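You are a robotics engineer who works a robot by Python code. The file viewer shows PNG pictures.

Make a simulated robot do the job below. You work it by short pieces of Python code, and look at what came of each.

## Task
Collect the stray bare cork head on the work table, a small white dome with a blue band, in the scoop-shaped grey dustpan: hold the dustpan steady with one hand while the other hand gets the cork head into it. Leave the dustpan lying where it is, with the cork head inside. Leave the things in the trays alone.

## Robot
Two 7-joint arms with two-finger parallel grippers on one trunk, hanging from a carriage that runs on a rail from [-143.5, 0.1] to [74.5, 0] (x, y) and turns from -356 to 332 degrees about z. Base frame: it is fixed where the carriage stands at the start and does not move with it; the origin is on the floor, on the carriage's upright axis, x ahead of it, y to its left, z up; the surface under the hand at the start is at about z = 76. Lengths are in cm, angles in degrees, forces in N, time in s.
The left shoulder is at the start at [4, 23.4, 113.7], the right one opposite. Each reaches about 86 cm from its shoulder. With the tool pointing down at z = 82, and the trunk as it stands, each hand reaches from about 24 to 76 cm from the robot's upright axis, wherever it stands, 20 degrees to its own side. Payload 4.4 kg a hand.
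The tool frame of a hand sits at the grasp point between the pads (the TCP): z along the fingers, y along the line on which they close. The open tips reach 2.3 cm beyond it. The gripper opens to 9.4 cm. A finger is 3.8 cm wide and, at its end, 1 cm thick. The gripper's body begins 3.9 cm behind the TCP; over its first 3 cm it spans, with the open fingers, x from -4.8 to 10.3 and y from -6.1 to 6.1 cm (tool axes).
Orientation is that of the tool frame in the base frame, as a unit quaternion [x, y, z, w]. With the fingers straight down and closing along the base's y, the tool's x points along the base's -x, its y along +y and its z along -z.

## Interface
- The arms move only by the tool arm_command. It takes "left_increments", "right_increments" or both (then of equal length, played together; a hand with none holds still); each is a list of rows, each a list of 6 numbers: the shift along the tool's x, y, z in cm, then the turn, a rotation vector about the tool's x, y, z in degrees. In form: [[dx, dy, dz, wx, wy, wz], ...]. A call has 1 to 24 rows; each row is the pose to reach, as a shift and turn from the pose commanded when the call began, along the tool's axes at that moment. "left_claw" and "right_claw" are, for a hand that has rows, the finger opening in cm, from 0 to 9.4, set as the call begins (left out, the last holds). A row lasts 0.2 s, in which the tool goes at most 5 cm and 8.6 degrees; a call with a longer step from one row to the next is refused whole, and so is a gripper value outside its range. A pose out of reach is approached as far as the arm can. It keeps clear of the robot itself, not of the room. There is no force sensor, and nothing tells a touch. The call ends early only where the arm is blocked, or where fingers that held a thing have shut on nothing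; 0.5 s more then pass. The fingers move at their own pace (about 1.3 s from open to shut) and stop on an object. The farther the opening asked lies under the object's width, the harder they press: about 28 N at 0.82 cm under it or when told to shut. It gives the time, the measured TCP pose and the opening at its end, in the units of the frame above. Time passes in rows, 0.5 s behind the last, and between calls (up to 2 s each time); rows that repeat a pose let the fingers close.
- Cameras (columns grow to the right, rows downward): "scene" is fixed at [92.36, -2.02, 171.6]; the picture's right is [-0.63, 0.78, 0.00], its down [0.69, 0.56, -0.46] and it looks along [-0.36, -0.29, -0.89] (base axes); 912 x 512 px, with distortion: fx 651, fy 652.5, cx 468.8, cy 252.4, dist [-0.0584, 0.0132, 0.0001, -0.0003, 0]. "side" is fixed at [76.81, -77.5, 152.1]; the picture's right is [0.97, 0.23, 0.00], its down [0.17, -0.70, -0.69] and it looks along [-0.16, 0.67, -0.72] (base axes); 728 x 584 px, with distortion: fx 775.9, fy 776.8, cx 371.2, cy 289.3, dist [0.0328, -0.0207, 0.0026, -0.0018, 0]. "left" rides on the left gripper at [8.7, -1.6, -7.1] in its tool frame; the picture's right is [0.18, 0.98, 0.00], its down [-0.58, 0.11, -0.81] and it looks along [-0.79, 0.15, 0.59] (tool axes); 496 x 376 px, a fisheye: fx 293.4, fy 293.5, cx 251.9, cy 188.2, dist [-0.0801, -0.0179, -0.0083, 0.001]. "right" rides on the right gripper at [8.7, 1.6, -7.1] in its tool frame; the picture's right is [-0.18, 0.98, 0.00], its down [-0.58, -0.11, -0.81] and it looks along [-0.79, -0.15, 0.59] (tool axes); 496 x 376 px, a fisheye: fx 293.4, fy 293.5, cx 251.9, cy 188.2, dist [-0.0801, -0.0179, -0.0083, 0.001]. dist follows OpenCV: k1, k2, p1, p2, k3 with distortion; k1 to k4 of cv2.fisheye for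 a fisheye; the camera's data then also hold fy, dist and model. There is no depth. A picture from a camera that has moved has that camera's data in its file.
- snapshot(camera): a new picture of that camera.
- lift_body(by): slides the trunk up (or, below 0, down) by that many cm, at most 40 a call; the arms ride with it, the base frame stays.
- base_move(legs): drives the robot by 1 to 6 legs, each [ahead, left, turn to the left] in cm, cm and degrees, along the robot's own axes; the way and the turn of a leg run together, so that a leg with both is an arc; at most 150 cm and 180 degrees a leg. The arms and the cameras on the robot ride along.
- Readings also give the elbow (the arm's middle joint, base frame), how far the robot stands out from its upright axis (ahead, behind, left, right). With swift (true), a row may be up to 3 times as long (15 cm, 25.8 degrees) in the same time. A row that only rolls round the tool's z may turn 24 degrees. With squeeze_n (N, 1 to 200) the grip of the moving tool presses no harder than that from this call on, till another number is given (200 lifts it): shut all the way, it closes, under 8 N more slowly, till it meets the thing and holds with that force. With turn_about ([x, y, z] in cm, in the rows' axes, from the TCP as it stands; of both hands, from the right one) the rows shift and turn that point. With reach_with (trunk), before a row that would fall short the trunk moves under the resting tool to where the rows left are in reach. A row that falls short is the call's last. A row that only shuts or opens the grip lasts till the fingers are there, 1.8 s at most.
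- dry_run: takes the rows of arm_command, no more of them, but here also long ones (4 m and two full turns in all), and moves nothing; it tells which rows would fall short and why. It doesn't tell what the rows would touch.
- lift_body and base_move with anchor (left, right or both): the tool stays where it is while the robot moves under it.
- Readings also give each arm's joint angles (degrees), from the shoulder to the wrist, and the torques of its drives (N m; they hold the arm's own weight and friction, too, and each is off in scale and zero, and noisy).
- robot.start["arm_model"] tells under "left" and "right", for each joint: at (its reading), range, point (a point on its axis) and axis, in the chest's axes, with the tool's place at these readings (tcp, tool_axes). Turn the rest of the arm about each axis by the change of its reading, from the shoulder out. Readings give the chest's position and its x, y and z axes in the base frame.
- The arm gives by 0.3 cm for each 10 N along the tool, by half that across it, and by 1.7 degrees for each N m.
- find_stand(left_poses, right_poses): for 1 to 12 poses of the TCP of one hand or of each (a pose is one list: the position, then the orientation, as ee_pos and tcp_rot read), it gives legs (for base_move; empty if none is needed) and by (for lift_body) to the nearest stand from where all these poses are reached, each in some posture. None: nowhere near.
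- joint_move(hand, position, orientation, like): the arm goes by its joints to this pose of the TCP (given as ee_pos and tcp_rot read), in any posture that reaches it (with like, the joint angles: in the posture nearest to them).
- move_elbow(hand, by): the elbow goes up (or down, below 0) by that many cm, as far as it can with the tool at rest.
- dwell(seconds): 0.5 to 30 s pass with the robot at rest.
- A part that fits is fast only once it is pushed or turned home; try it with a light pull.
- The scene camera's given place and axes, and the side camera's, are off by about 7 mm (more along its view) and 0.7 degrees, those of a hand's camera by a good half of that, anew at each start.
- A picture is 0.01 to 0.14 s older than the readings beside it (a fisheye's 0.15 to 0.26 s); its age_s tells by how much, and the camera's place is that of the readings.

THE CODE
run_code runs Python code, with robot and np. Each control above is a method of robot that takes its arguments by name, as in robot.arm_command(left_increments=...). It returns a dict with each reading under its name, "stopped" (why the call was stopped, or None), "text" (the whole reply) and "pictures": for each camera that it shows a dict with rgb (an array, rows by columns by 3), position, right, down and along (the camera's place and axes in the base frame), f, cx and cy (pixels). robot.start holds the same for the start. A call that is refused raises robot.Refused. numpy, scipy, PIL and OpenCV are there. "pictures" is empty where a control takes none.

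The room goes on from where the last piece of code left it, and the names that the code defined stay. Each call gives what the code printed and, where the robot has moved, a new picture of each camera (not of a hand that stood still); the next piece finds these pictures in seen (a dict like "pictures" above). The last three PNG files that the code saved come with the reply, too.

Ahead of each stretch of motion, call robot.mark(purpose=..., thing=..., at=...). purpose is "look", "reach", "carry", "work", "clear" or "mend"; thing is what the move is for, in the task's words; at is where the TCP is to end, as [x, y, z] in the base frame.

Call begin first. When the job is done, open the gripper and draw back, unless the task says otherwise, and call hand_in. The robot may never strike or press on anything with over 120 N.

Request:
begin()

```text
The code runs in /workdir/runs/start0.
clock: 0.0
left_ee_pos: [44.82, 1.09, 103.48]
left_tcp_rot: [0.0, 1.0, 0.001, 0.0]
left_gripper_width: 9.4
left_joint angles: [76.2, 15.3, -63.6, 106.8, 82.9, -115.2, 86.8]
left_joint torques: [15.5, -0.03, 5.39, 0.78, 0.0, 0.08, 0.02]
left_elbow: [40.22, 30.48, 106.04]
right_ee_pos: [43.93, -38.18, 109.28]
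right_tcp_rot: [0.0, 1.0, -0.001, -0.001]
right_gripper_width: 9.38
right_joint angles: [76.0, 66.7, -52.1, 112.8, 94.7, -115.2, 45.3]
right_joint torques: [14.19, 2.81, 8.83, 0.46, -0.3, 0.07, -0.05]
right_elbow: [21.24, -56.95, 111.22]
trunk travel left (down, up): [-27.4, 49.6]
robot x, y, heading: [0.07, -0.08, -0.1]
stands out: [49.7, 9.4, 37.5, 64.8]
chest position: [-0.03, 0.03, 113.68]
chest axes: [[1.0, 0.0, 0.0], [0.0, 1.0, 0.0], [0.0, 0.0, 1.0]]
at 0 s; pictures: scene, right, left, side
```

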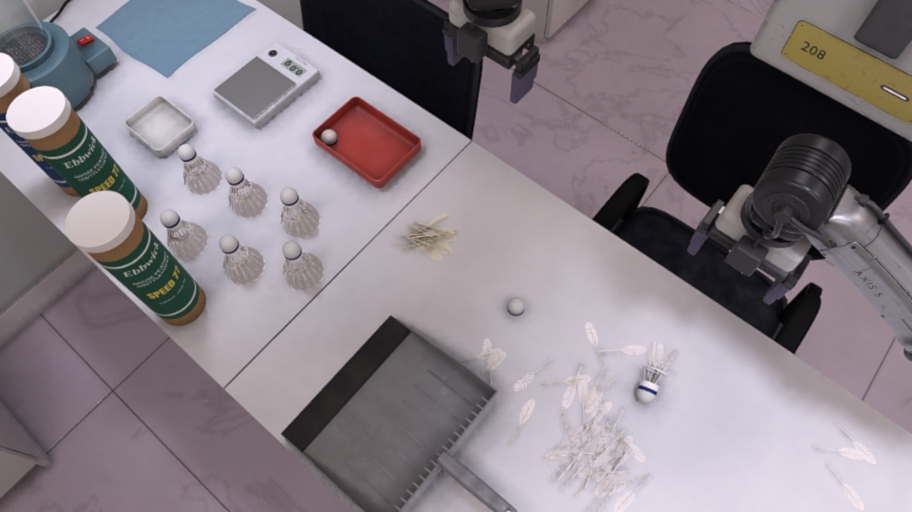

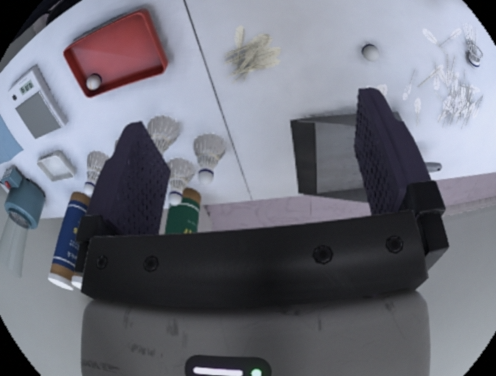

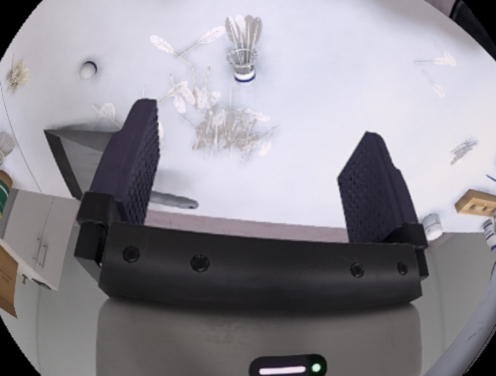

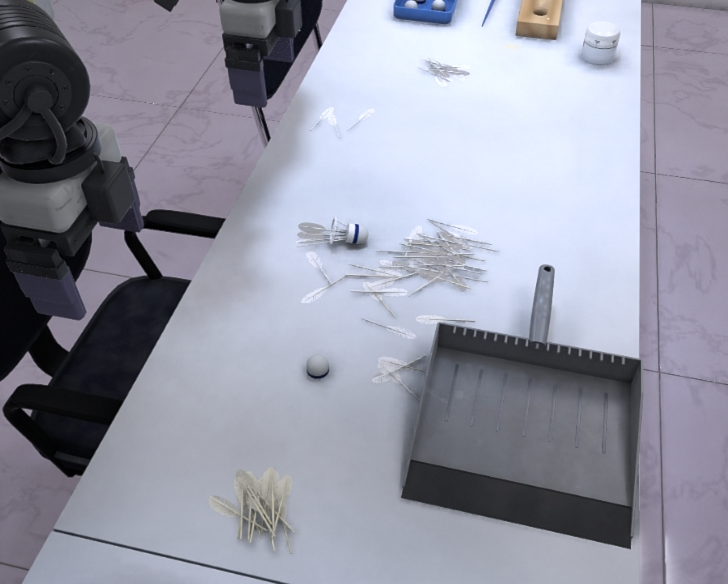

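```python
import cv2, json
from PIL import Image
from scipy.spatial.transform import Rotation as R
S=robot.start
print(S.keys())
P=S['pictures']
for k,p in P.items():
    print(k,{a:(b if a!='rgb' else b.shape) for a,b in p.items()})
print(S['arm_model'])
def crop(p,box,sc,name):
    im=Image.fromarray(p['rgb']).crop(box)
    im=im.resize((im.width*sc,im.height*sc),Image.BICUBIC); im.save(name)
crop(P['scene'],(260,270,660,512),3,'a.png')
crop(P['side'],(280,230,680,570),3,'b.png')
```

```text
dict_keys(['stopped', 'text', 'clock', 'left_ee_pos', 'left_tcp_rot', 'left_gripper_width', 'left_joint angles', 'left_joint torques', 'left_elbow', 'right_ee_pos', 'right_tcp_rot', 'right_gripper_width', 'right_joint angles', 'right_joint torques', 'right_elbow', 'trunk travel left (down, up)', 'robot x, y, heading', 'stands out', 'chest position', 'chest axes', 'pictures', 'arm_model'])
scene {'position': array([ 92.36,  -2.02, 171.6 ]), 'right': array([-0.6285,  0.7778,  0.    ]), 'down': array([ 0.6915,  0.5587, -0.4578]), 'along': array([-0.3561, -0.2877, -0.889 ]), 'f': 651.0, 'cx': 468.8, 'cy': 252.4, 'fy': 652.5, 'dist': array([-0.0584,  0.0132,  0.0001, -0.0003,  0.    ]), 'model': 'radial', 'age_s': 0.015, 'rgb': (512, 912, 3)}
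right {'position': array([ 35.19, -36.49, 116.42]), 'right': array([ 0.1835,  0.983 , -0.0011]), 'down': array([ 0.5809, -0.1076,  0.8068]), 'along': array([ 0.793 , -0.1487, -0.5908]), 'f': 293.4, 'cx': 251.9, 'cy': 188.2, 'fy': 293.5, 'dist': array([-0.0801, -0.0179, -0.0083,  0.001 ]), 'model': 'fisheye', 'age_s': 0.235, 'rgb': (376, 496, 3)}
left {'position': array([ 36.14,  -0.36, 110.5 ]), 'right': array([-0.185 ,  0.9827,  0.    ]), 'down': array([0.58  , 0.1092, 0.8072]), 'along': array([ 0.7934,  0.1493, -0.5902]), 'f': 293.4, 'cx': 251.9, 'cy': 188.2, 'fy': 293.5, 'dist': array([-0.0801, -0.0179, -0.0083,  0.001 ]), 'model': 'fisheye', 'age_s': 0.229, 'rgb': (376, 496, 3)}
side {'position': array([ 76.81, -77.5 , 152.1 ]), 'right': array([0.9721, 0.2346, 0.    ]), 'down': array([ 0.1699, -0.7041, -0.6895]), 'along': array([-0.1617,  0.6702, -0.7243]), 'f': 775.9, 'cx': 371.2, 'cy': 289.3, 'fy': 776.8, 'dist': array([ 0.0328, -0.0207,  0.0026, -0.0018,  0.    ]), 'model': 'radial', 'age_s': 0.027, 'rgb': (584, 728, 3)}
{'left': {'at': [76.21, 15.29, -63.65, 106.83, 82.92, -115.17, 86.85], 'range': [[-66.0, 170.0], [-23.0, 147.0], [-147.0, 147.0], [2.0, 144.0], [-164.0, 164.0], [-115.0, 115.0], [-172.0, 172.0]], 'point': [[4.0, 16.14, 0.0], [4.0, 23.43, 0.0], [14.52, 26.4, -2.58], [40.13, 30.61, -7.43], [43.76, 21.2, -3.35], [44.86, 1.2, 6.06], [44.86, 1.2, 0.56]], 'axis': [[0.0, -1.0, 0.0], [0.2383, 0.0, 0.9712], [-0.9368, -0.2638, 0.2298], [-0.0998, -0.4281, -0.8982], [-0.0498, 0.9037, -0.4252], [-0.9985, -0.0551, -0.0001], [-0.0001, 0.0, 1.0]], 'slides': [False, False, False, False, False, False, False], 'tcp': [44.86, 1.2, -10.14], 'tool_axes': [[-1.0, -0.0001, -0.0001], [-0.0001, 1.0, 0.0], [0.0001, 0.0, -1.0]]}, 'right': {'at': [76.01, 66.66, -52.12, 112.83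, 94.69, -115.16, 45.32], 'range': [[-66.0, 170.0], [-23.0, 147.0], [-147.0, 147.0], [2.0, 144.0], [-164.0, 164.0], [-115.0, 115.0], [-172.0, 172.0]], 'point': [[4.0, -16.14, 0.0], [4.0, -23.44, 0.0], [8.32, -33.75, -1.07], [21.06, -56.84, -2.27], [29.82, -52.4, 2.39], [43.9, -38.13, 11.79], [43.9, -38.14, 6.29]], 'axis': [[0.0, -1.0, 0.0], [-0.2417, 0.0, -0.9704], [0.3845, -0.9182, -0.0958], [-0.3563, -0.2433, 0.9022], [0.6358, 0.6444, 0.4248], [0.7116, -0.7026, 0.0009], [0.0003, -0.0009, -1.0]], 'slides': [False, False, False, False, False, False, False], 'tcp': [43.9, -38.15, -4.41], 'tool_axes': [[-1.0, -0.0007, -0.0003], [-0.0007, 1.0, -0.0009], [0.0003, -0.0009, -1.0]]}}
at 0 s; pictures: a.png, b.png
```

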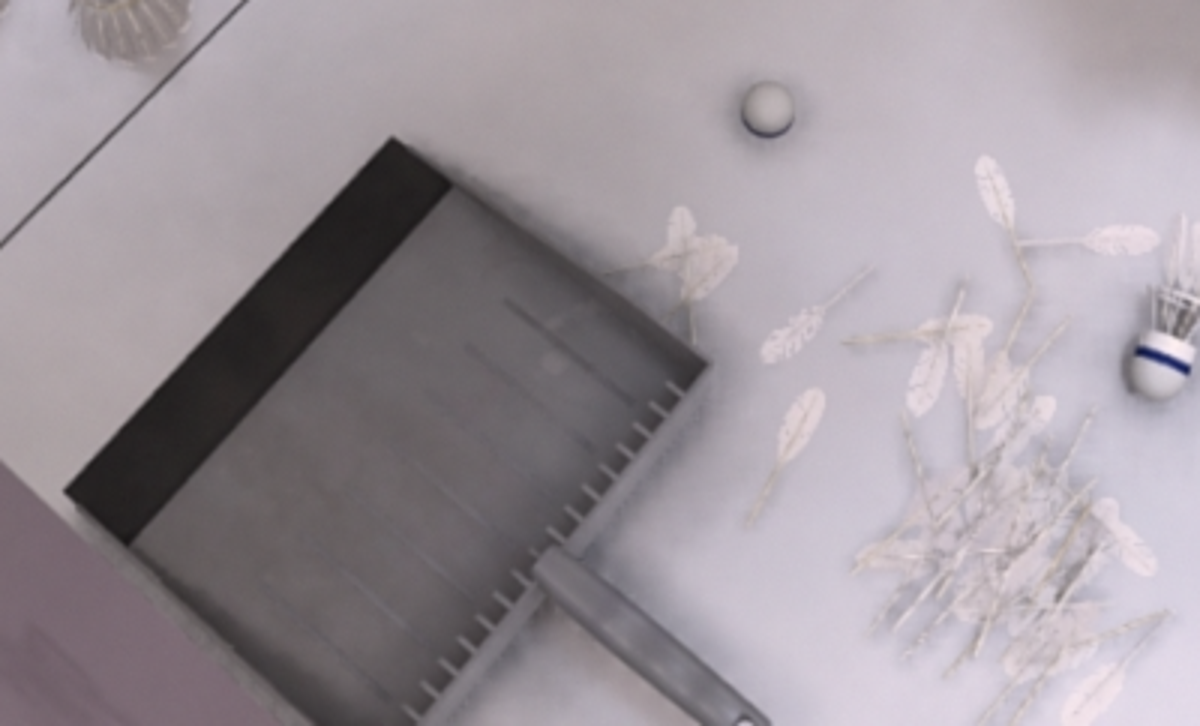

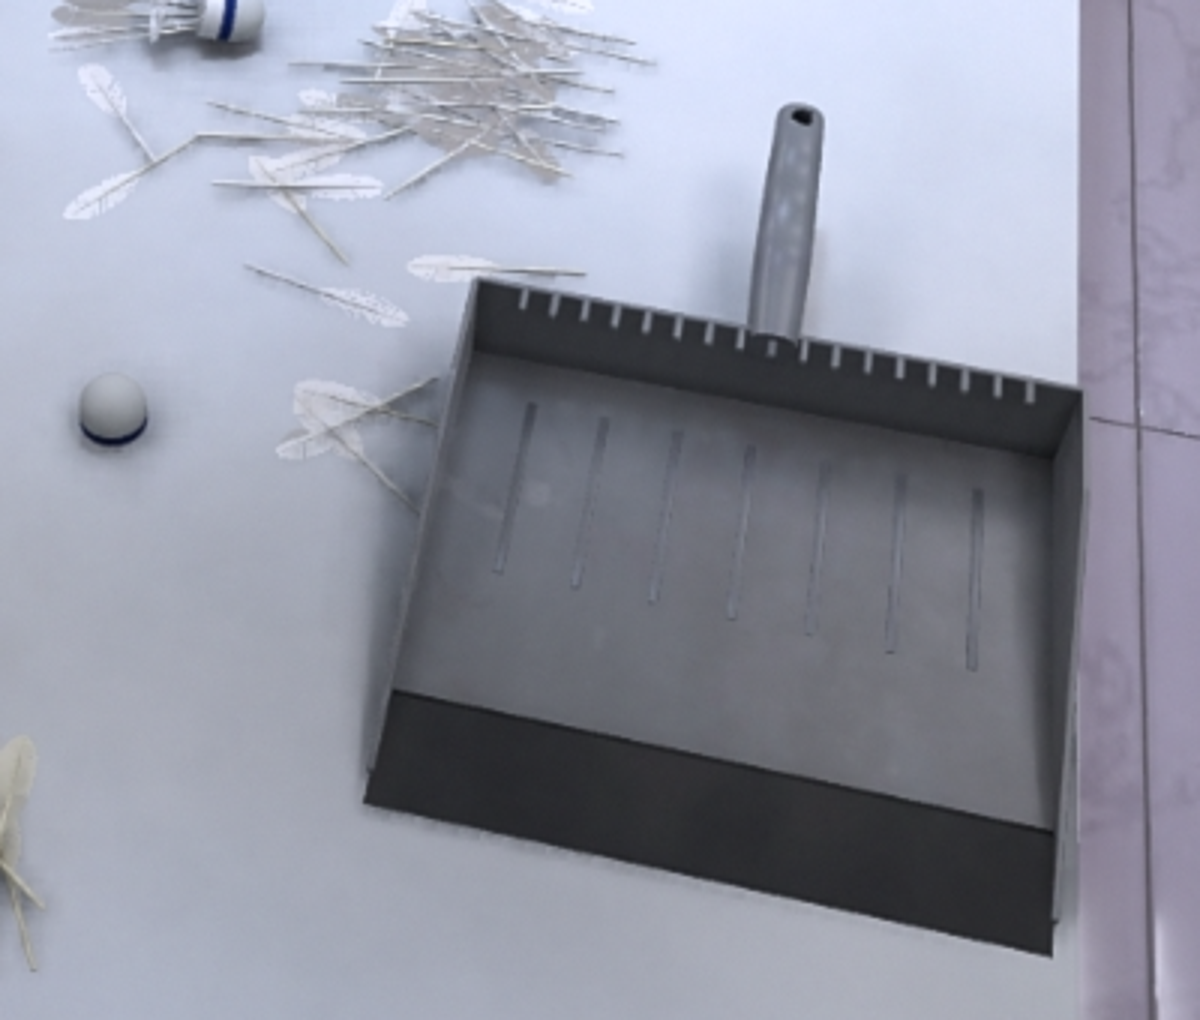

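```python
np.set_printoptions(precision=2,suppress=True)
def Kof(p): return np.array([[p['f'],0,p['cx']],[0,p['fy'],p['cy']],[0,0,1.]])
def ray(p,uv):
    pt=np.array(uv,float).reshape(1,1,2)
    if p['model']=='fisheye': n=cv2.fisheye.undistortPoints(pt,Kof(p),np.array(p['dist']))
    else: n=cv2.undistortPoints(pt,Kof(p),np.array(p['dist']))
    x,y=n.ravel()
    d=np.array(p['right'])*x+np.array(p['down'])*y+np.array(p['along'])
    return np.array(p['position']),d/np.linalg.norm(d)
def onz(p,uv,z):
    o,d=ray(p,uv); return o+d*(z-o[2])/d[2]
def proj(p,X):
    X=np.atleast_2d(X).astype(float)-np.array(p['position'])
    c=X@np.array([p['right'],p['down'],p['along']]).T
    if p['model']=='fisheye': u,_=cv2.fisheye.projectPoints(c.reshape(-1,1,3),np.zeros(3),np.zeros(3),Kof(p),np.array(p['dist']))
    else: u,_=cv2.projectPoints(c,np.zeros(3),np.zeros(3),Kof(p),np.array(p['dist']))
    return u.reshape(-1,2)
def tri(obs):
    A=np.zeros((3,3));b=np.zeros(3);rs=[ray(p,uv) for p,uv in obs]
    for o,d in rs:
        M=np.eye(3)-np.outer(d,d);A+=M;b+=M@o
    X=np.linalg.solve(A,b)
    return X,[round(float(np.linalg.norm(np.cross(X-o,d))),2) for o,d in rs]
sc=lambda x,y:(260+(x+.5)/3-.5,270+(y+.5)/3-.5)
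sd=lambda x,y:(280+(x+.5)/3-.5,230+(y+.5)/3-.5)
pts={'cork':(sc(768,108),sd(113,407)),'lipA':(sc(392,136),sd(363,803)),'lipB':(sc(65,490),sd(1052,956)),'backA':(sc(711,364),sd(474,278)),
'hroot':(sc(551,561),sd(775,330)),'hole':(sc(746,721),sd(801,116)),'lipA2':(sc(453,186),sd(394,689))}
for k,(a,b) in pts.items(): print(k,tri([(P['scene'],a),(P['side'],b)]))
print('cork all',tri([(P['scene'],pts['cork'][0]),(P['side'],pts['cork'][1]),(P['left'],(88.5,70)),(P['right'],(370,51))]))
print('cork hands',tri([(P['left'],(88.5,70)),(P['right'],(370,51))]))
for c,uv in [('scene',pts['cork'][0]),('side',pts['cork'][1]),('left',(88.5,70)),('right',(370,51))]: print(c,onz(P[c],uv,77.2))
crop(P['left'],(20,20,260,240),4,'a.png')
crop(P['right'],(270,20,496,240),4,'b.png')
crop(P['side'],(490,250,600,370),8,'c.png')
```

```text
cork (array([ 56.54, -21.23,  75.89]), [0.18, 0.18])
lipA (array([ 70.17, -35.9 ,  75.17]), [0.09, 0.09])
lipB (array([ 94.28, -35.92,  75.27]), [0.07, 0.07])
backA (array([ 70.25, -14.54,  80.16]), [0.24, 0.24])
hroot (array([ 82.28, -14.58,  80.42]), [0.05, 0.05])
hole (array([82.25, -3.46, 81.69]), [0.11, 0.11])
lipA2 (array([ 70.37, -31.37,  75.72]), [0.09, 0.09])
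cork all (array([ 56.81, -21.24,  76.17]), [0.06, 0.4, 0.66, 0.33])
cork hands (array([ 57.22, -21.24,  75.77]), [0.45, 0.45])
scene [ 57.22 -20.98  77.2 ]
side [ 56.71 -22.14  77.2 ]
left [ 56.86 -20.47  77.2 ]
right [ 55.96 -21.89  77.2 ]
at 0 s; pictures: a.png, b.png, c.png
```

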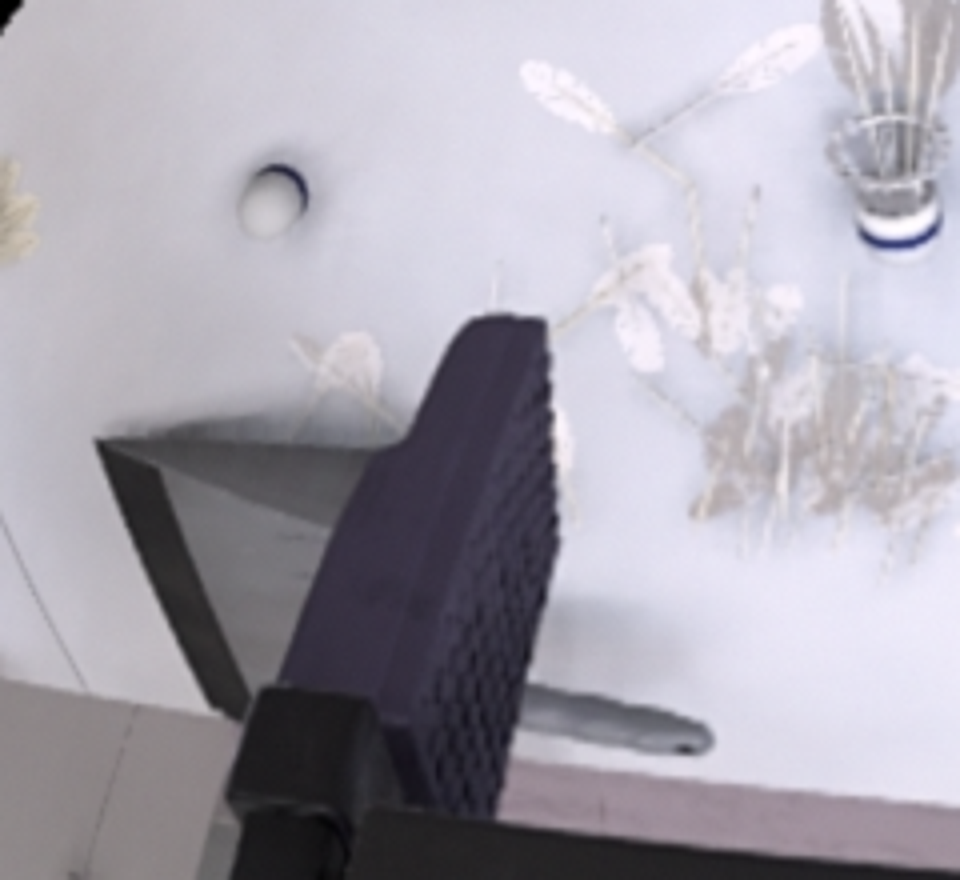

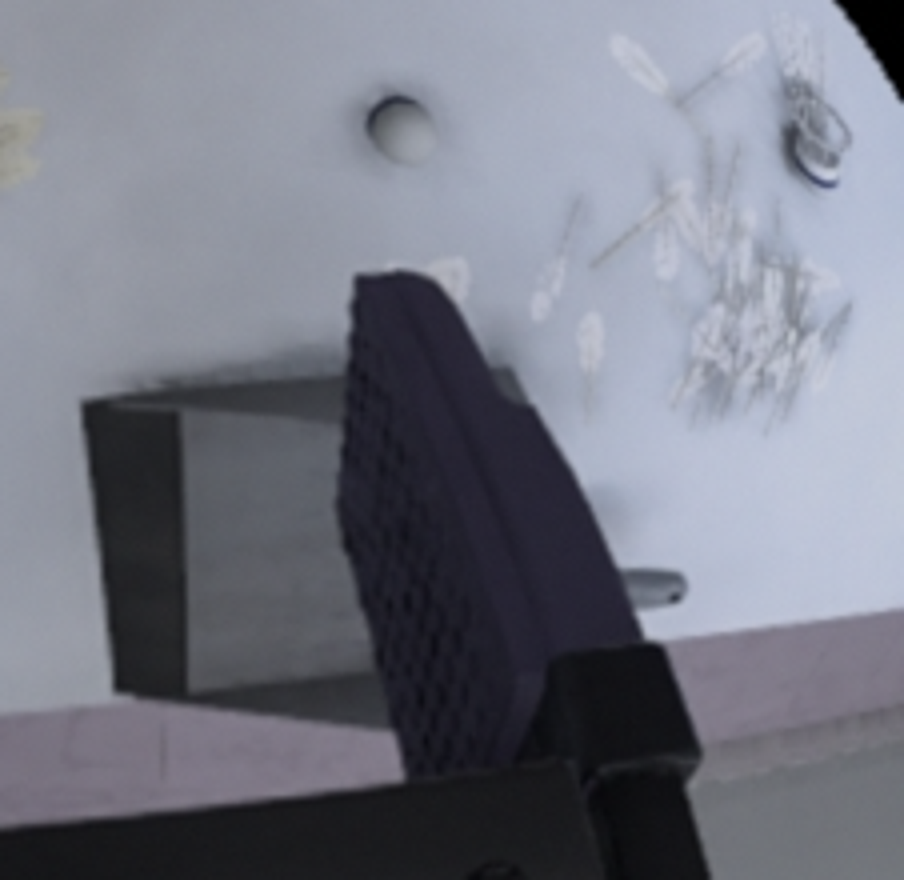

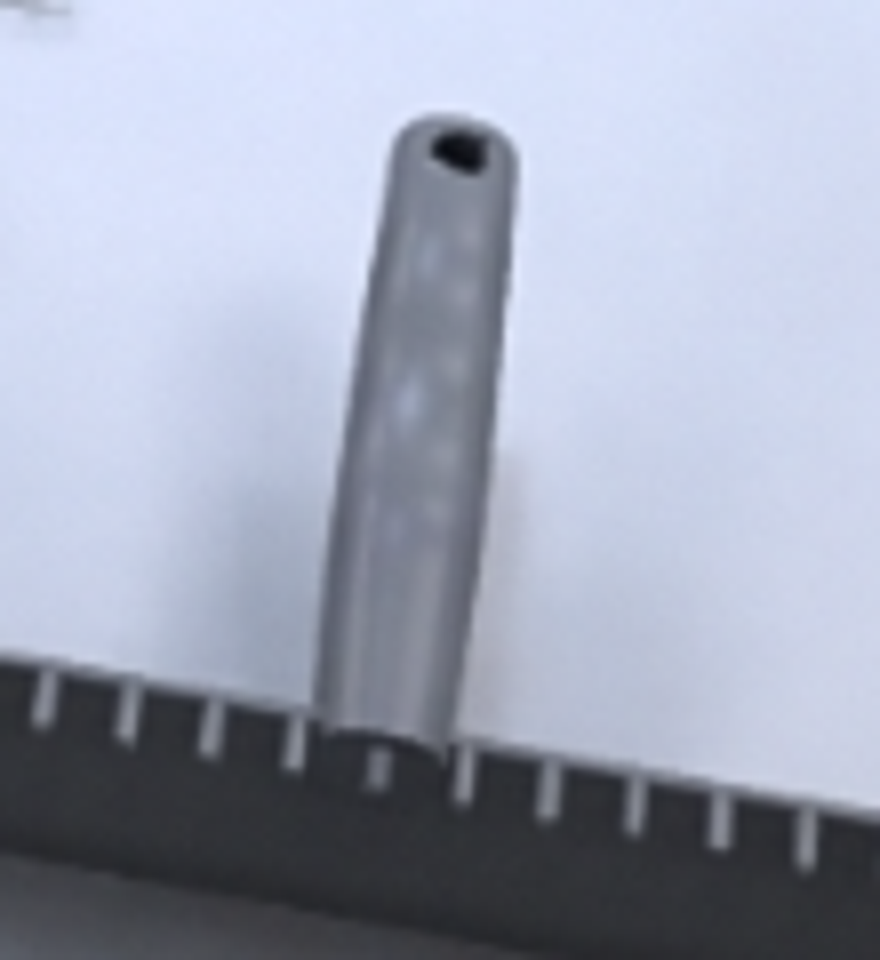

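```python
R0=R.from_quat([0,1,0,0])
def yaw(a): return R.from_euler('z',a,degrees=True)*R0
RL=yaw(-90); print(RL.as_matrix())
pose=lambda p,r:[float(v) for v in p]+[float(v) for v in r.as_quat()]
r=robot.find_stand(left_poses=[pose([82.3,-7,80.5],RL),pose([82.3,-7,93],RL)],right_poses=[pose([56.8,-21.2,77.5],R0),pose([56.8,-21.2,88],R0),pose([80,-24,88],R0),pose([80,-24,78],R0)])
print(r['text'])
for k,uv in [('near edge',(471,140)),('near edge2',(800,355)),('far edge',(224,389))]: print(k,onz(P['scene'],uv,75.2))
crop(P['scene'],(560,0,912,380),3,'a.png')
crop(P['side'],(0,0,364,500),2,'b.png')
crop(P['side'],(364,0,728,160),3,'c.png')
from scipy.optimize import least_squares
AM=S['arm_model']
def fk(h,q):
    m=AM[h];Rr=R.identity();t=np.zeros(3);ps=[]
    for i in range(7):
        p=np.array(m['point'][i]);a=np.array(m['axis'][i])
        ps.append(Rr.apply(p)+t)
        Ri=R.from_rotvec(a*np.radians(q[i]-m['at'][i]))
        t=t+Rr.apply(p-Ri.apply(p));Rr=Rr*Ri
    return Rr.apply(m['tcp'])+t,Rr*R.from_matrix(np.array(m['tool_axes']).T),np.array(ps)
def ik(h,p,r,chest,q0):
    m=AM[h];lo,hi=np.array(m['range']).T
    q0=np.clip(q0,lo+.1,hi-.1)
    def f(q):
        a,b,_=fk(h,q); return np.r_[a+chest-p,(b*r.inv()).as_rotvec()*30,(q-q0)*.002]
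    s=least_squares(f,q0,bounds=(lo,hi)); return s.x,np.linalg.norm(s.fun[:6]),fk(h,s.x)[2][3]+chest
for bx in (12,16,20,24):
    ch=np.array([bx,0,113.7]);print(bx)
    for h,p,rr in [('left',[82.3,-7,92],RL),('left',[82.3,-7,80.5],RL),('right',[56.8,-21.2,77.5],R0),('right',[80,-24,78],R0)]:
        print(h,p,ik(h,np.array(p),rr,ch,np.array(AM[h]['at'])))
```

```text
[[-0.  1.  0.]
 [ 1.  0.  0.]
 [ 0.  0. -1.]]
legs: [[30.04, -0.01, 0.0], [0.0, 0.0, -15.0]]
by: 0.0
near edge [ 35.52 -47.42  75.2 ]
near edge2 [35.18 18.41 75.2 ]
far edge [ 95.19 -47.49  75.2 ]
12
left [82.3, -7, 92] (array([ 83.83, -19.95, -75.  ,  10.33,  71.95, -85.05, -60.05]), np.float64(2.535796028336499), array([ 50.06,   7.82, 110.84]))
left [82.3, -7, 80.5] (array([ 74.26, -19.28, -77.53,  10.3 ,  69.59, -74.95, -59.94]), np.float64(4.102219053388739), array([ 49.24,   8.19, 105.04]))
right [56.8, -21.2, 77.5] (array([ 48.84,  45.24, -70.18, 109.91,  60.09, -89.1 ,  59.85]), np.float64(0.0005624036677689839), array([ 38.12, -47.95,  95.77]))
right [80, -24, 78] (array([ 66.81,  20.93, -72.62,  45.97,  68.5 , -81.09,  23.41]), np.float64(0.0023496940300941735), array([ 49.5 , -34.03, 100.37]))
16
left [82.3, -7, 92] (array([ 81.94, -13.77, -77.42,  26.89,  73.56, -89.48, -50.13]), np.float64(0.008599215966912856), array([ 55.39,  11.56, 109.38]))
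left [82.3, -7, 80.5] (array([ 73.6 , -20.49, -78.45,  10.43,  70.08, -77.15, -58.54]), np.float64(0.9837093821176067), array([ 52.81,   7.46, 104.71]))
right [56.8, -21.2, 77.5] (array([ 45.88,  48.1 , -70.34, 117.35,  58.25, -89.69,  64.23]), np.float64(0.0006469019338173163), array([ 40.26, -49.34,  95.52]))
right [80, -24, 78] (array([ 63.2 ,  28.27, -71.63,  62.66,  66.96, -83.54,  31.88]), np.float64(0.0012163969639673723), array([ 51.14, -38.56,  99.08]))
20
left [82.3, -7, 92] (array([ 79.56,  -4.49, -78.71,  50.6 ,  74.29, -92.58, -36.31]), np.float64(0.0029594867701387847), array([ 60.59,  17.45, 107.59]))
left [82.3, -7, 80.5] (array([ 71.31,  -8.14, -83.18,  40.1 ,  70.86, -81.88, -41.51]), np.float64(0.004285335574129147), array([ 58.82,  15.06, 102.32]))
right [56.8, -21.2, 77.5] (array([ 42.83,  50.67, -70.78, 124.29,  55.96, -90.23,  68.47]), np.float64(0.0007493828602963452), array([ 42.44, -50.53,  95.32]))
right [80, -24, 78] (array([ 59.98,  33.8 , -70.78,  75.34,  65.84, -85.19,  38.35]), np.float64(0.0007729788716094573), array([ 52.88, -41.82,  98.21]))
24
left [82.3, -7, 92] (array([ 78.05,   0.29, -79.2 ,  64.88,  74.6 , -94.43, -27.15]), np.float64(0.0019797270878319376), array([ 64.77,  20.56, 106.52]))
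left [82.3, -7, 80.5] (array([ 70.2 ,  -1.79, -85.22,  57.08,  70.46, -83.73, -30.89]), np.float64(0.002414592822307172), array([ 63.22,  19.15, 101.3 ]))
right [56.8, -21.2, 77.5] (array([ 39.63,  52.93, -71.57, 130.76,  53.07, -90.8 ,  72.59]), np.float64(0.000866807744691388), array([ 44.67, -51.53,  95.13]))
right [80, -24, 78] (array([ 56.92,  38.44, -70.09,  86.05,  64.84, -86.37,  43.89]), np.float64(0.0005603644364014082), array([ 54.69, -44.42,  97.59]))
at 0 s; pictures: scene, side, a.png, b.png, c.png
```

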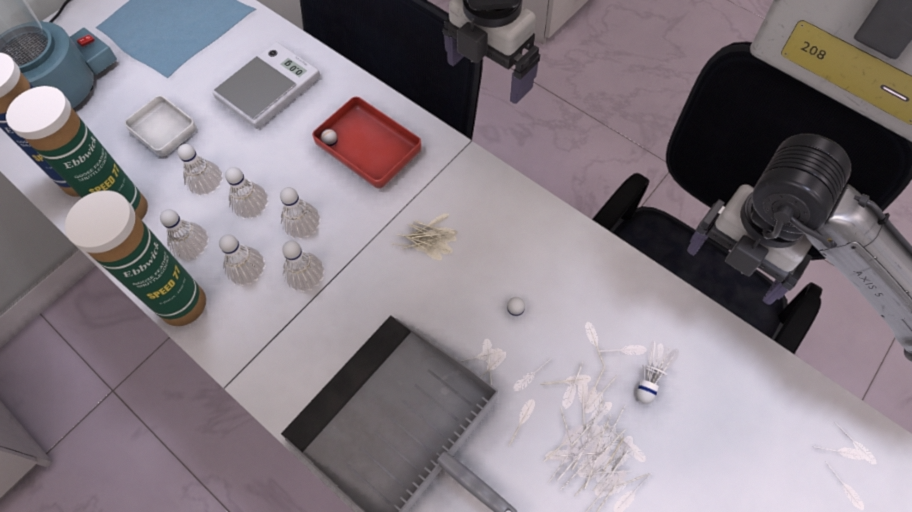

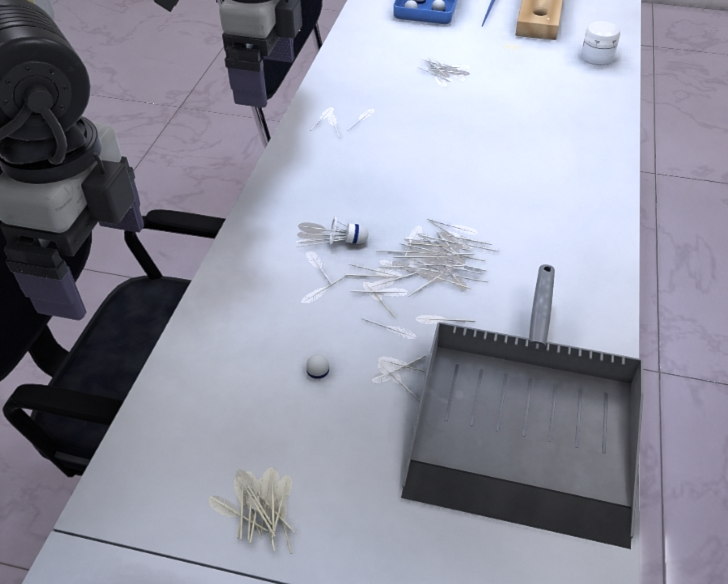

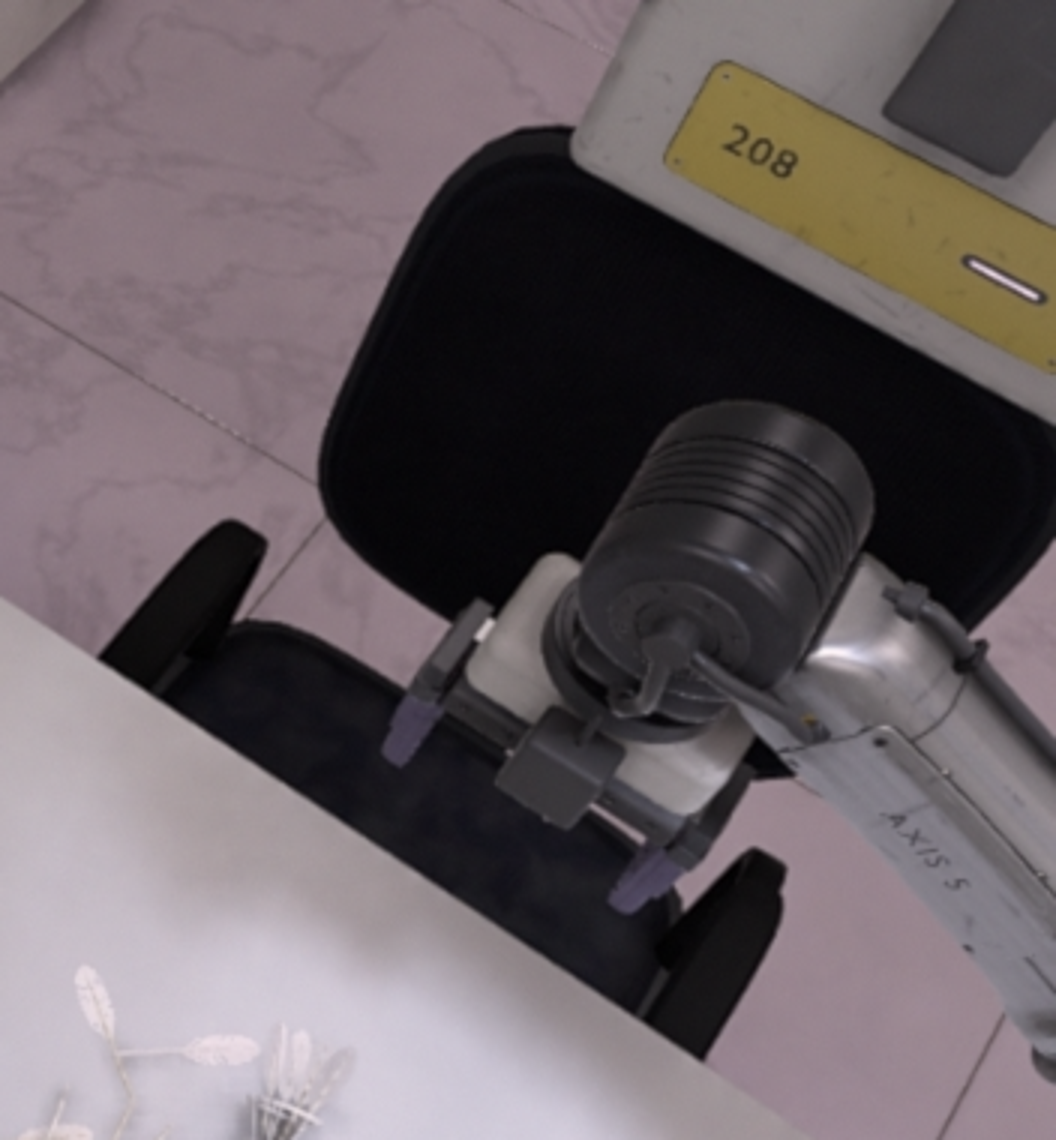

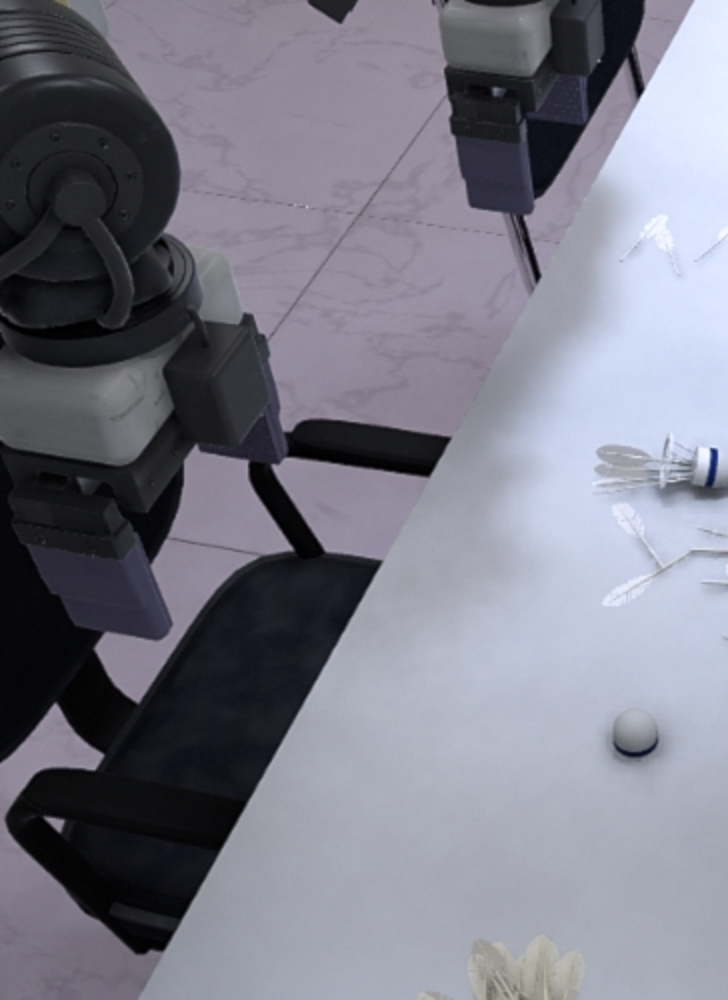

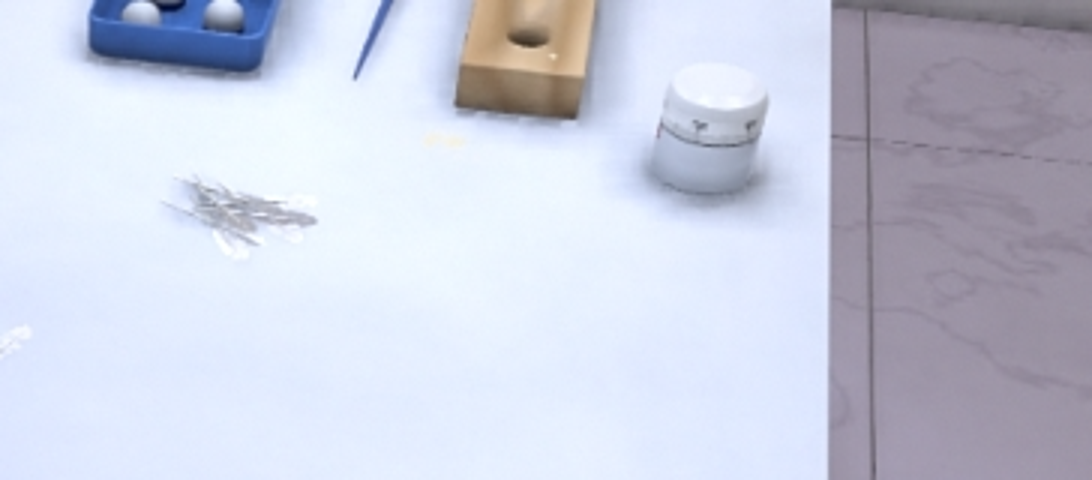

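```python
robot.mark(purpose="reach",thing="dustpan handle",at=[82.3,-7.5,80.6])
st=robot.base_move(legs=[[23,0,0]])
print(st['text'])
P1={c:robot.snapshot(camera=c)['pictures'][c] for c in ('left','right')}
crop(P1['left'],(0,0,496,376),2,'a.png');crop(P1['right'],(0,0,496,376),2,'b.png')
```

```text
clock: 1.6
left_ee_pos: [68.72, 1.27, 103.65]
left_tcp_rot: [0.0, 1.0, 0.001, 0.0]
left_gripper_width: 9.4
left_joint angles: [76.2, 15.3, -63.6, 106.8, 83.0, -115.2, 86.8]
left_joint torques: [14.9, -0.42, 5.28, 1.18, 0.12, 0.0, -0.04]
left_elbow: [63.35, 30.65, 106.21]
right_ee_pos: [67.6, -38.15, 109.3]
right_tcp_rot: [0.0, 1.0, -0.001, 0.0]
right_gripper_width: 9.38
right_joint angles: [76.0, 66.6, -52.1, 112.8, 94.7, -115.2, 45.3]
right_joint torques: [14.08, 3.21, 9.11, 0.55, -0.2, -0.13, -0.09]
right_elbow: [44.42, -56.91, 111.69]
trunk travel left (down, up): [-27.4, 49.6]
robot x, y, heading: [22.89, 0.02, 0.1]
stands out: [50.0, 9.4, 37.5, 64.8]
chest position: [23.81, 0.09, 113.71]
chest axes: [[1.0, 0.0001, 0.0025], [-0.0001, 1.0, 0.0], [-0.0025, 0.0, 1.0]]
at 2 s; pictures: scene, right, left, side, a.png, b.png
```

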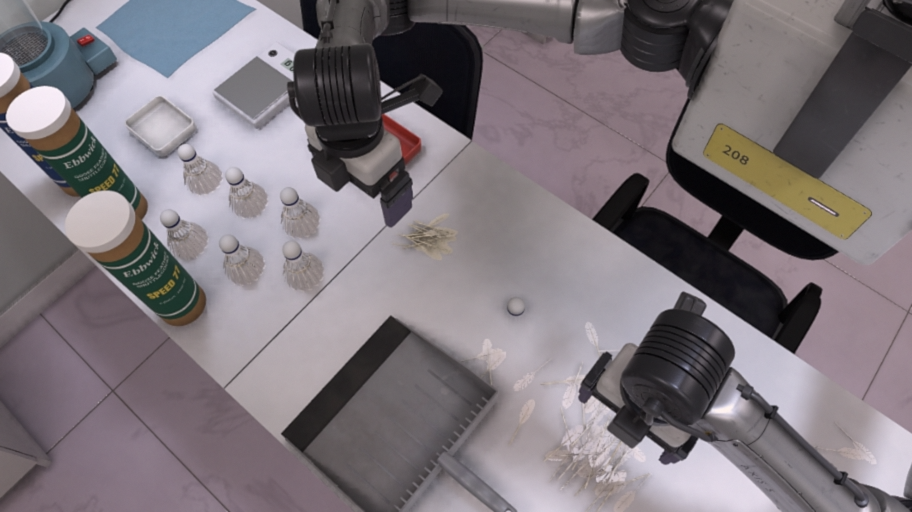

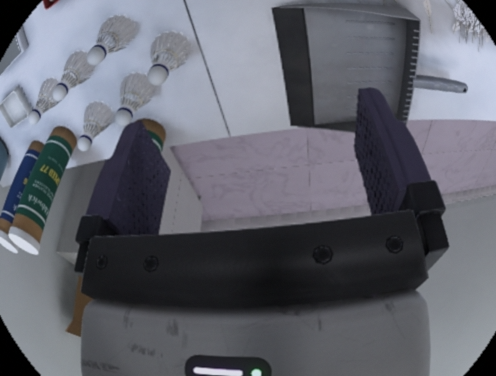

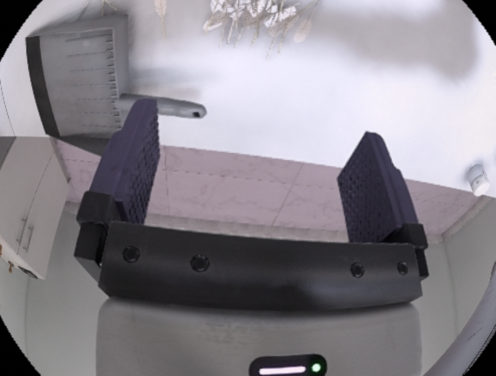

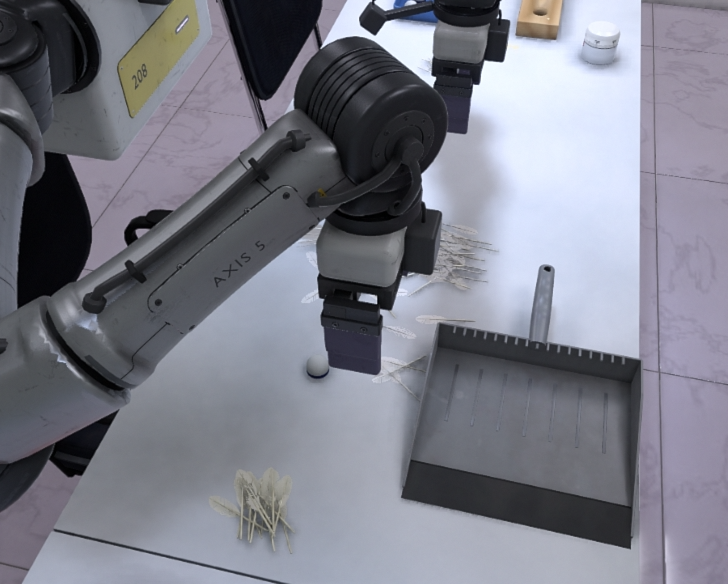

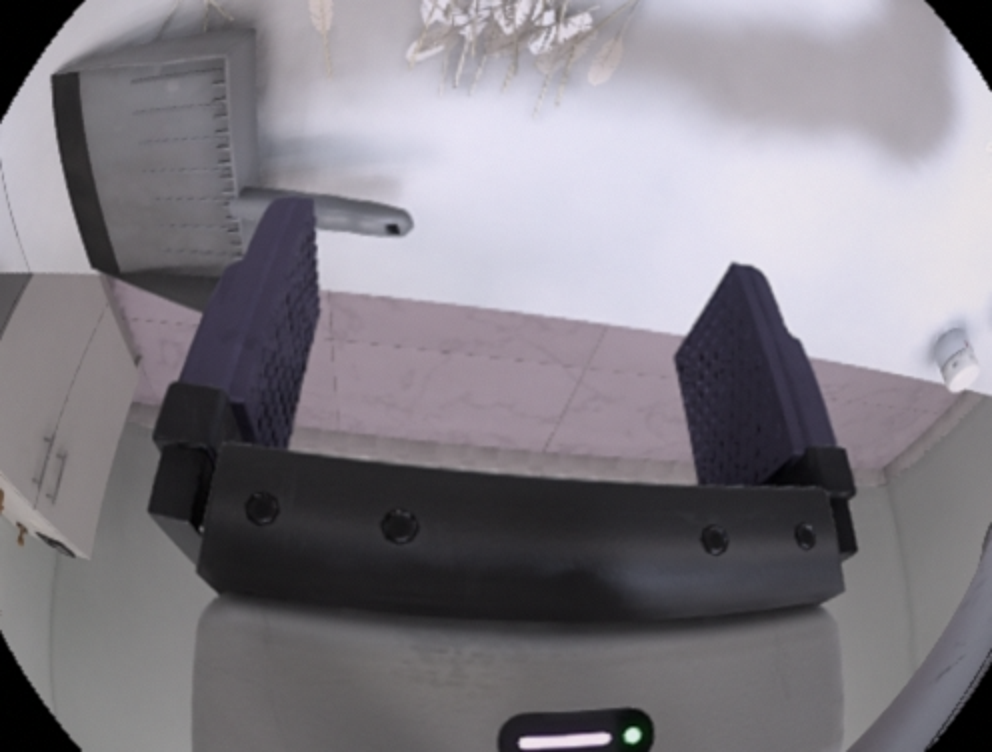

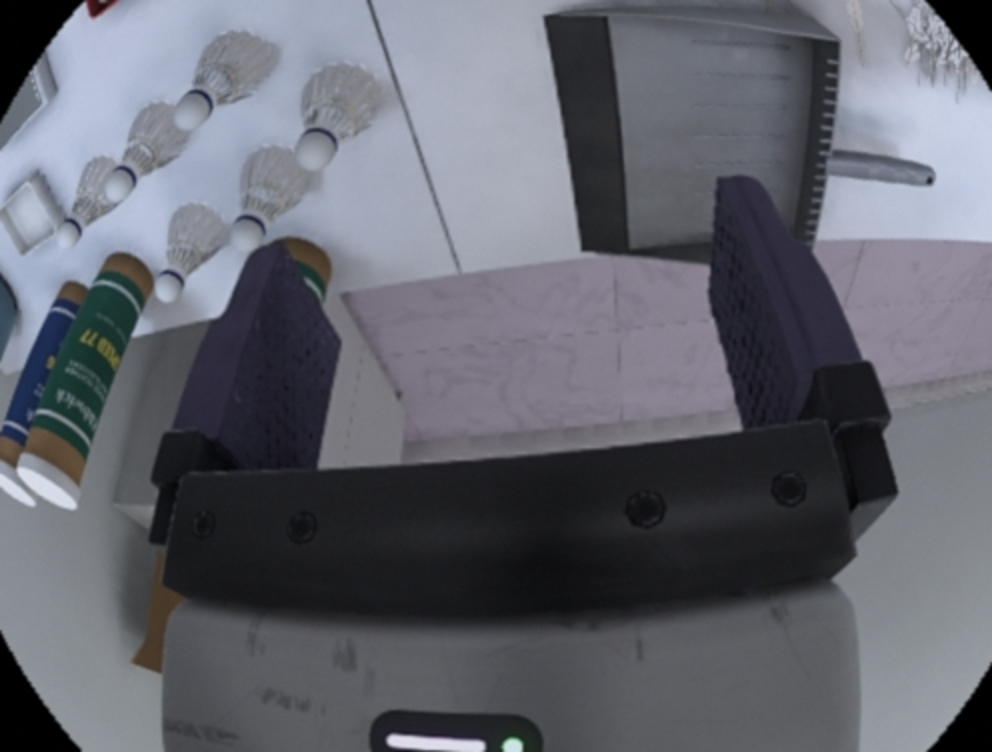

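```python
r=robot.snapshot(camera='left');print(r['text'],r.keys())
print(P1['left']['position'],seen['left']['position'],r['pictures']['left']['position'])
P1=dict(seen)
h2=lambda x,y:((x+.5)/2-.5,(y+.5)/2-.5)
l0=lambda x,y:(20+(x+.5)/4-.5,20+(y+.5)/4-.5)
r0=lambda x,y:(270+(x+.5)/4-.5,20+(y+.5)/4-.5)
print('hole',tri([(P['left'],l0(688,748)),(P['right'],r0(676,598)),(P1['left'],h2(393,229)),(P1['right'],h2(929,181))]))
print('lipA',tri([(P['left'],l0(94,438)),(P['right'],r0(81,401)),(P1['left'],h2(53,74)),(P1['right'],h2(544,16))]))
print('lipB',tri([(P['left'],l0(212,706)),(P['right'],r0(115,692)),(P1['left'],h2(91,267)),(P1['right'],h2(583,251))]))
def cur(h,s=None):
    s=s or st
    return np.array(s[h+'_ee_pos'],float),R.from_quat(s[h+'_tcp_rot'])
def torows(h,poses):
    p0,r0_=cur(h)
    return [[float(v) for v in np.r_[r0_.inv().apply(p-p0),np.degrees((r0_.inv()*r).as_rotvec())]] for p,r in poses]
def ease(n,a=.25):
    t=np.arange(1,n+1)/n;v=1/(1-a)
    return np.where(t<a,v*t*t/(2*a),np.where(t>1-a,1-v*(1-t)**2/(2*a),v*(t-a/2)))
def path(h,ctrl,r1,n):
    p0,ra=cur(h);C=[p0]+[np.array(c,float) for c in ctrl]
    from math import comb
    u=np.linspace(0,1,400);m=len(C)-1
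    B=sum(np.outer(comb(m,i)*u**i*(1-u)**(m-i),C[i]) for i in range(m+1))
    L=np.r_[0,np.cumsum(np.linalg.norm(np.diff(B,axis=0),axis=1))]+u*1e-6;L/=L[-1]
    w=(ra.inv()*r1).as_rotvec()
    return [(np.array([np.interp(s,L,B[:,k]) for k in range(3)]),ra*R.from_rotvec(w*s)) for s in ease(n)]
if 'left_ee_pos' in r: st=r
Lr=torows('left',path('left',[[82.3,-7,98],[82.3,-7,89]],RL,16))
Rr_=torows('right',path('right',[[58,-22,96],[56.8,-21.2,86]],R0,16))
d=robot.dry_run(left_increments=Lr,right_increments=Rr_);print(d['text'])
```

```text
taken dict_keys(['stopped', 'text', 'taken', 'pictures'])
[ 59.88  -0.36 110.78] [ 59.88  -0.36 110.78] [ 59.88  -0.36 110.78]
hole (array([84.01, -2.86, 81.16]), [0.35, 0.78, 0.71, 0.21])
lipA (array([ 72.04, -36.26,  74.81]), [0.41, 0.7, 0.71, 0.17])
lipB (array([ 96.11, -36.09,  74.9 ]), [0.24, 0.74, 0.72, 0.17])
every row is in reach
at 2 s; pictures: scene, side
```

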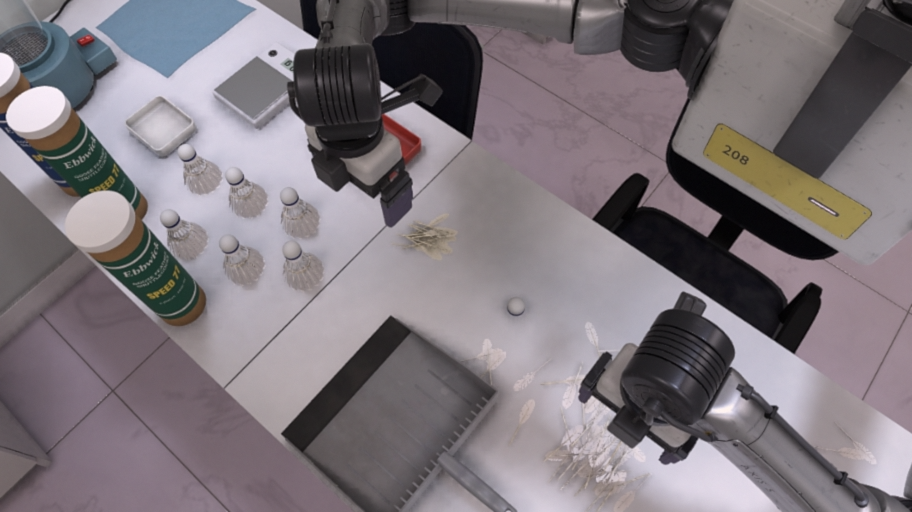

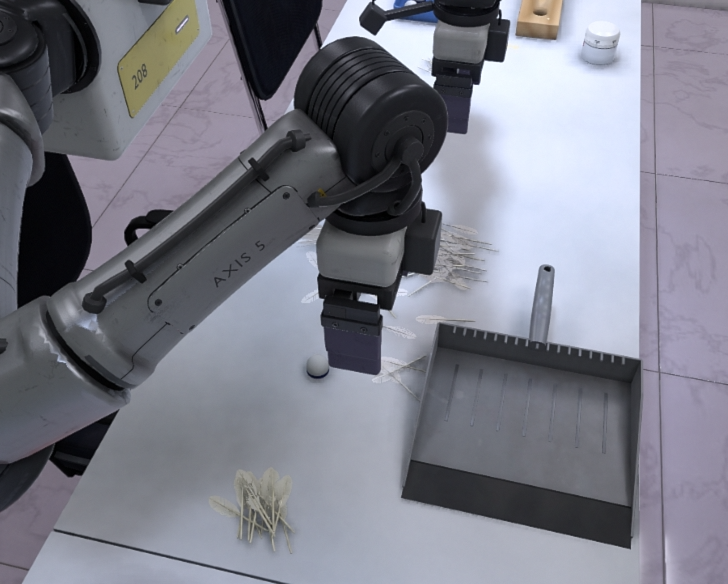

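```python
Lr=torows('left',path('left',[[83.3,-7,98],[83.3,-7,89]],RL,16))
Rr_=torows('right',path('right',[[58.5,-22,96],[57.7,-21.2,86]],R0,16))
robot.mark(purpose="reach",thing="dustpan handle",at=[83.3,-7.5,80.6])
st=robot.arm_command(left_increments=Lr,right_increments=Rr_,left_claw=6.0,right_claw=6.0)
print(st['text'])
P2={c:robot.snapshot(camera=c)['pictures'][c] for c in ('left','right','scene','side')}
crop(P2['left'],(0,0,496,376),2,'a.png');crop(P2['right'],(0,0,496,376),2,'b.png')
```

```text
clock: 5.2
left_ee_pos: [82.97, -7.1, 88.96]
left_tcp_rot: [0.707, 0.707, -0.001, 0.001]
left_gripper_width: 6.01
left_joint angles: [79.3, -0.9, -86.6, 59.6, 79.1, -87.5, -29.5]
left_joint torques: [18.13, -0.12, 4.77, 1.29, -0.01, 0.07, 0.05]
left_elbow: [63.79, 19.68, 107.16]
right_ee_pos: [57.47, -21.08, 85.97]
right_tcp_rot: [0.0, 1.0, -0.001, 0.0]
right_gripper_width: 5.99
right_joint angles: [58.2, 55.3, -77.5, 136.3, 67.5, -93.0, 78.4]
right_joint torques: [13.64, 4.13, 8.24, 3.68, -0.18, 0.01, -0.07]
right_elbow: [47.81, -52.94, 101.8]
left joints allow a turn about the tool's z of: [140.0, -230.0]
right joints allow a turn about the tool's z of: [100.0, -260.0]
trunk travel left (down, up): [-27.4, 49.6]
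robot x, y, heading: [22.88, 0.02, 0.1]
stands out: [64.7, 9.4, 29.3, 59.6]
chest position: [23.39, -0.01, 113.8]
chest axes: [[1.0, 0.0001, 0.0001], [-0.0001, 1.0, 0.0], [-0.0001, 0.0, 1.0]]
at 5 s; pictures: scene, right, left, side, a.png, b.png
```

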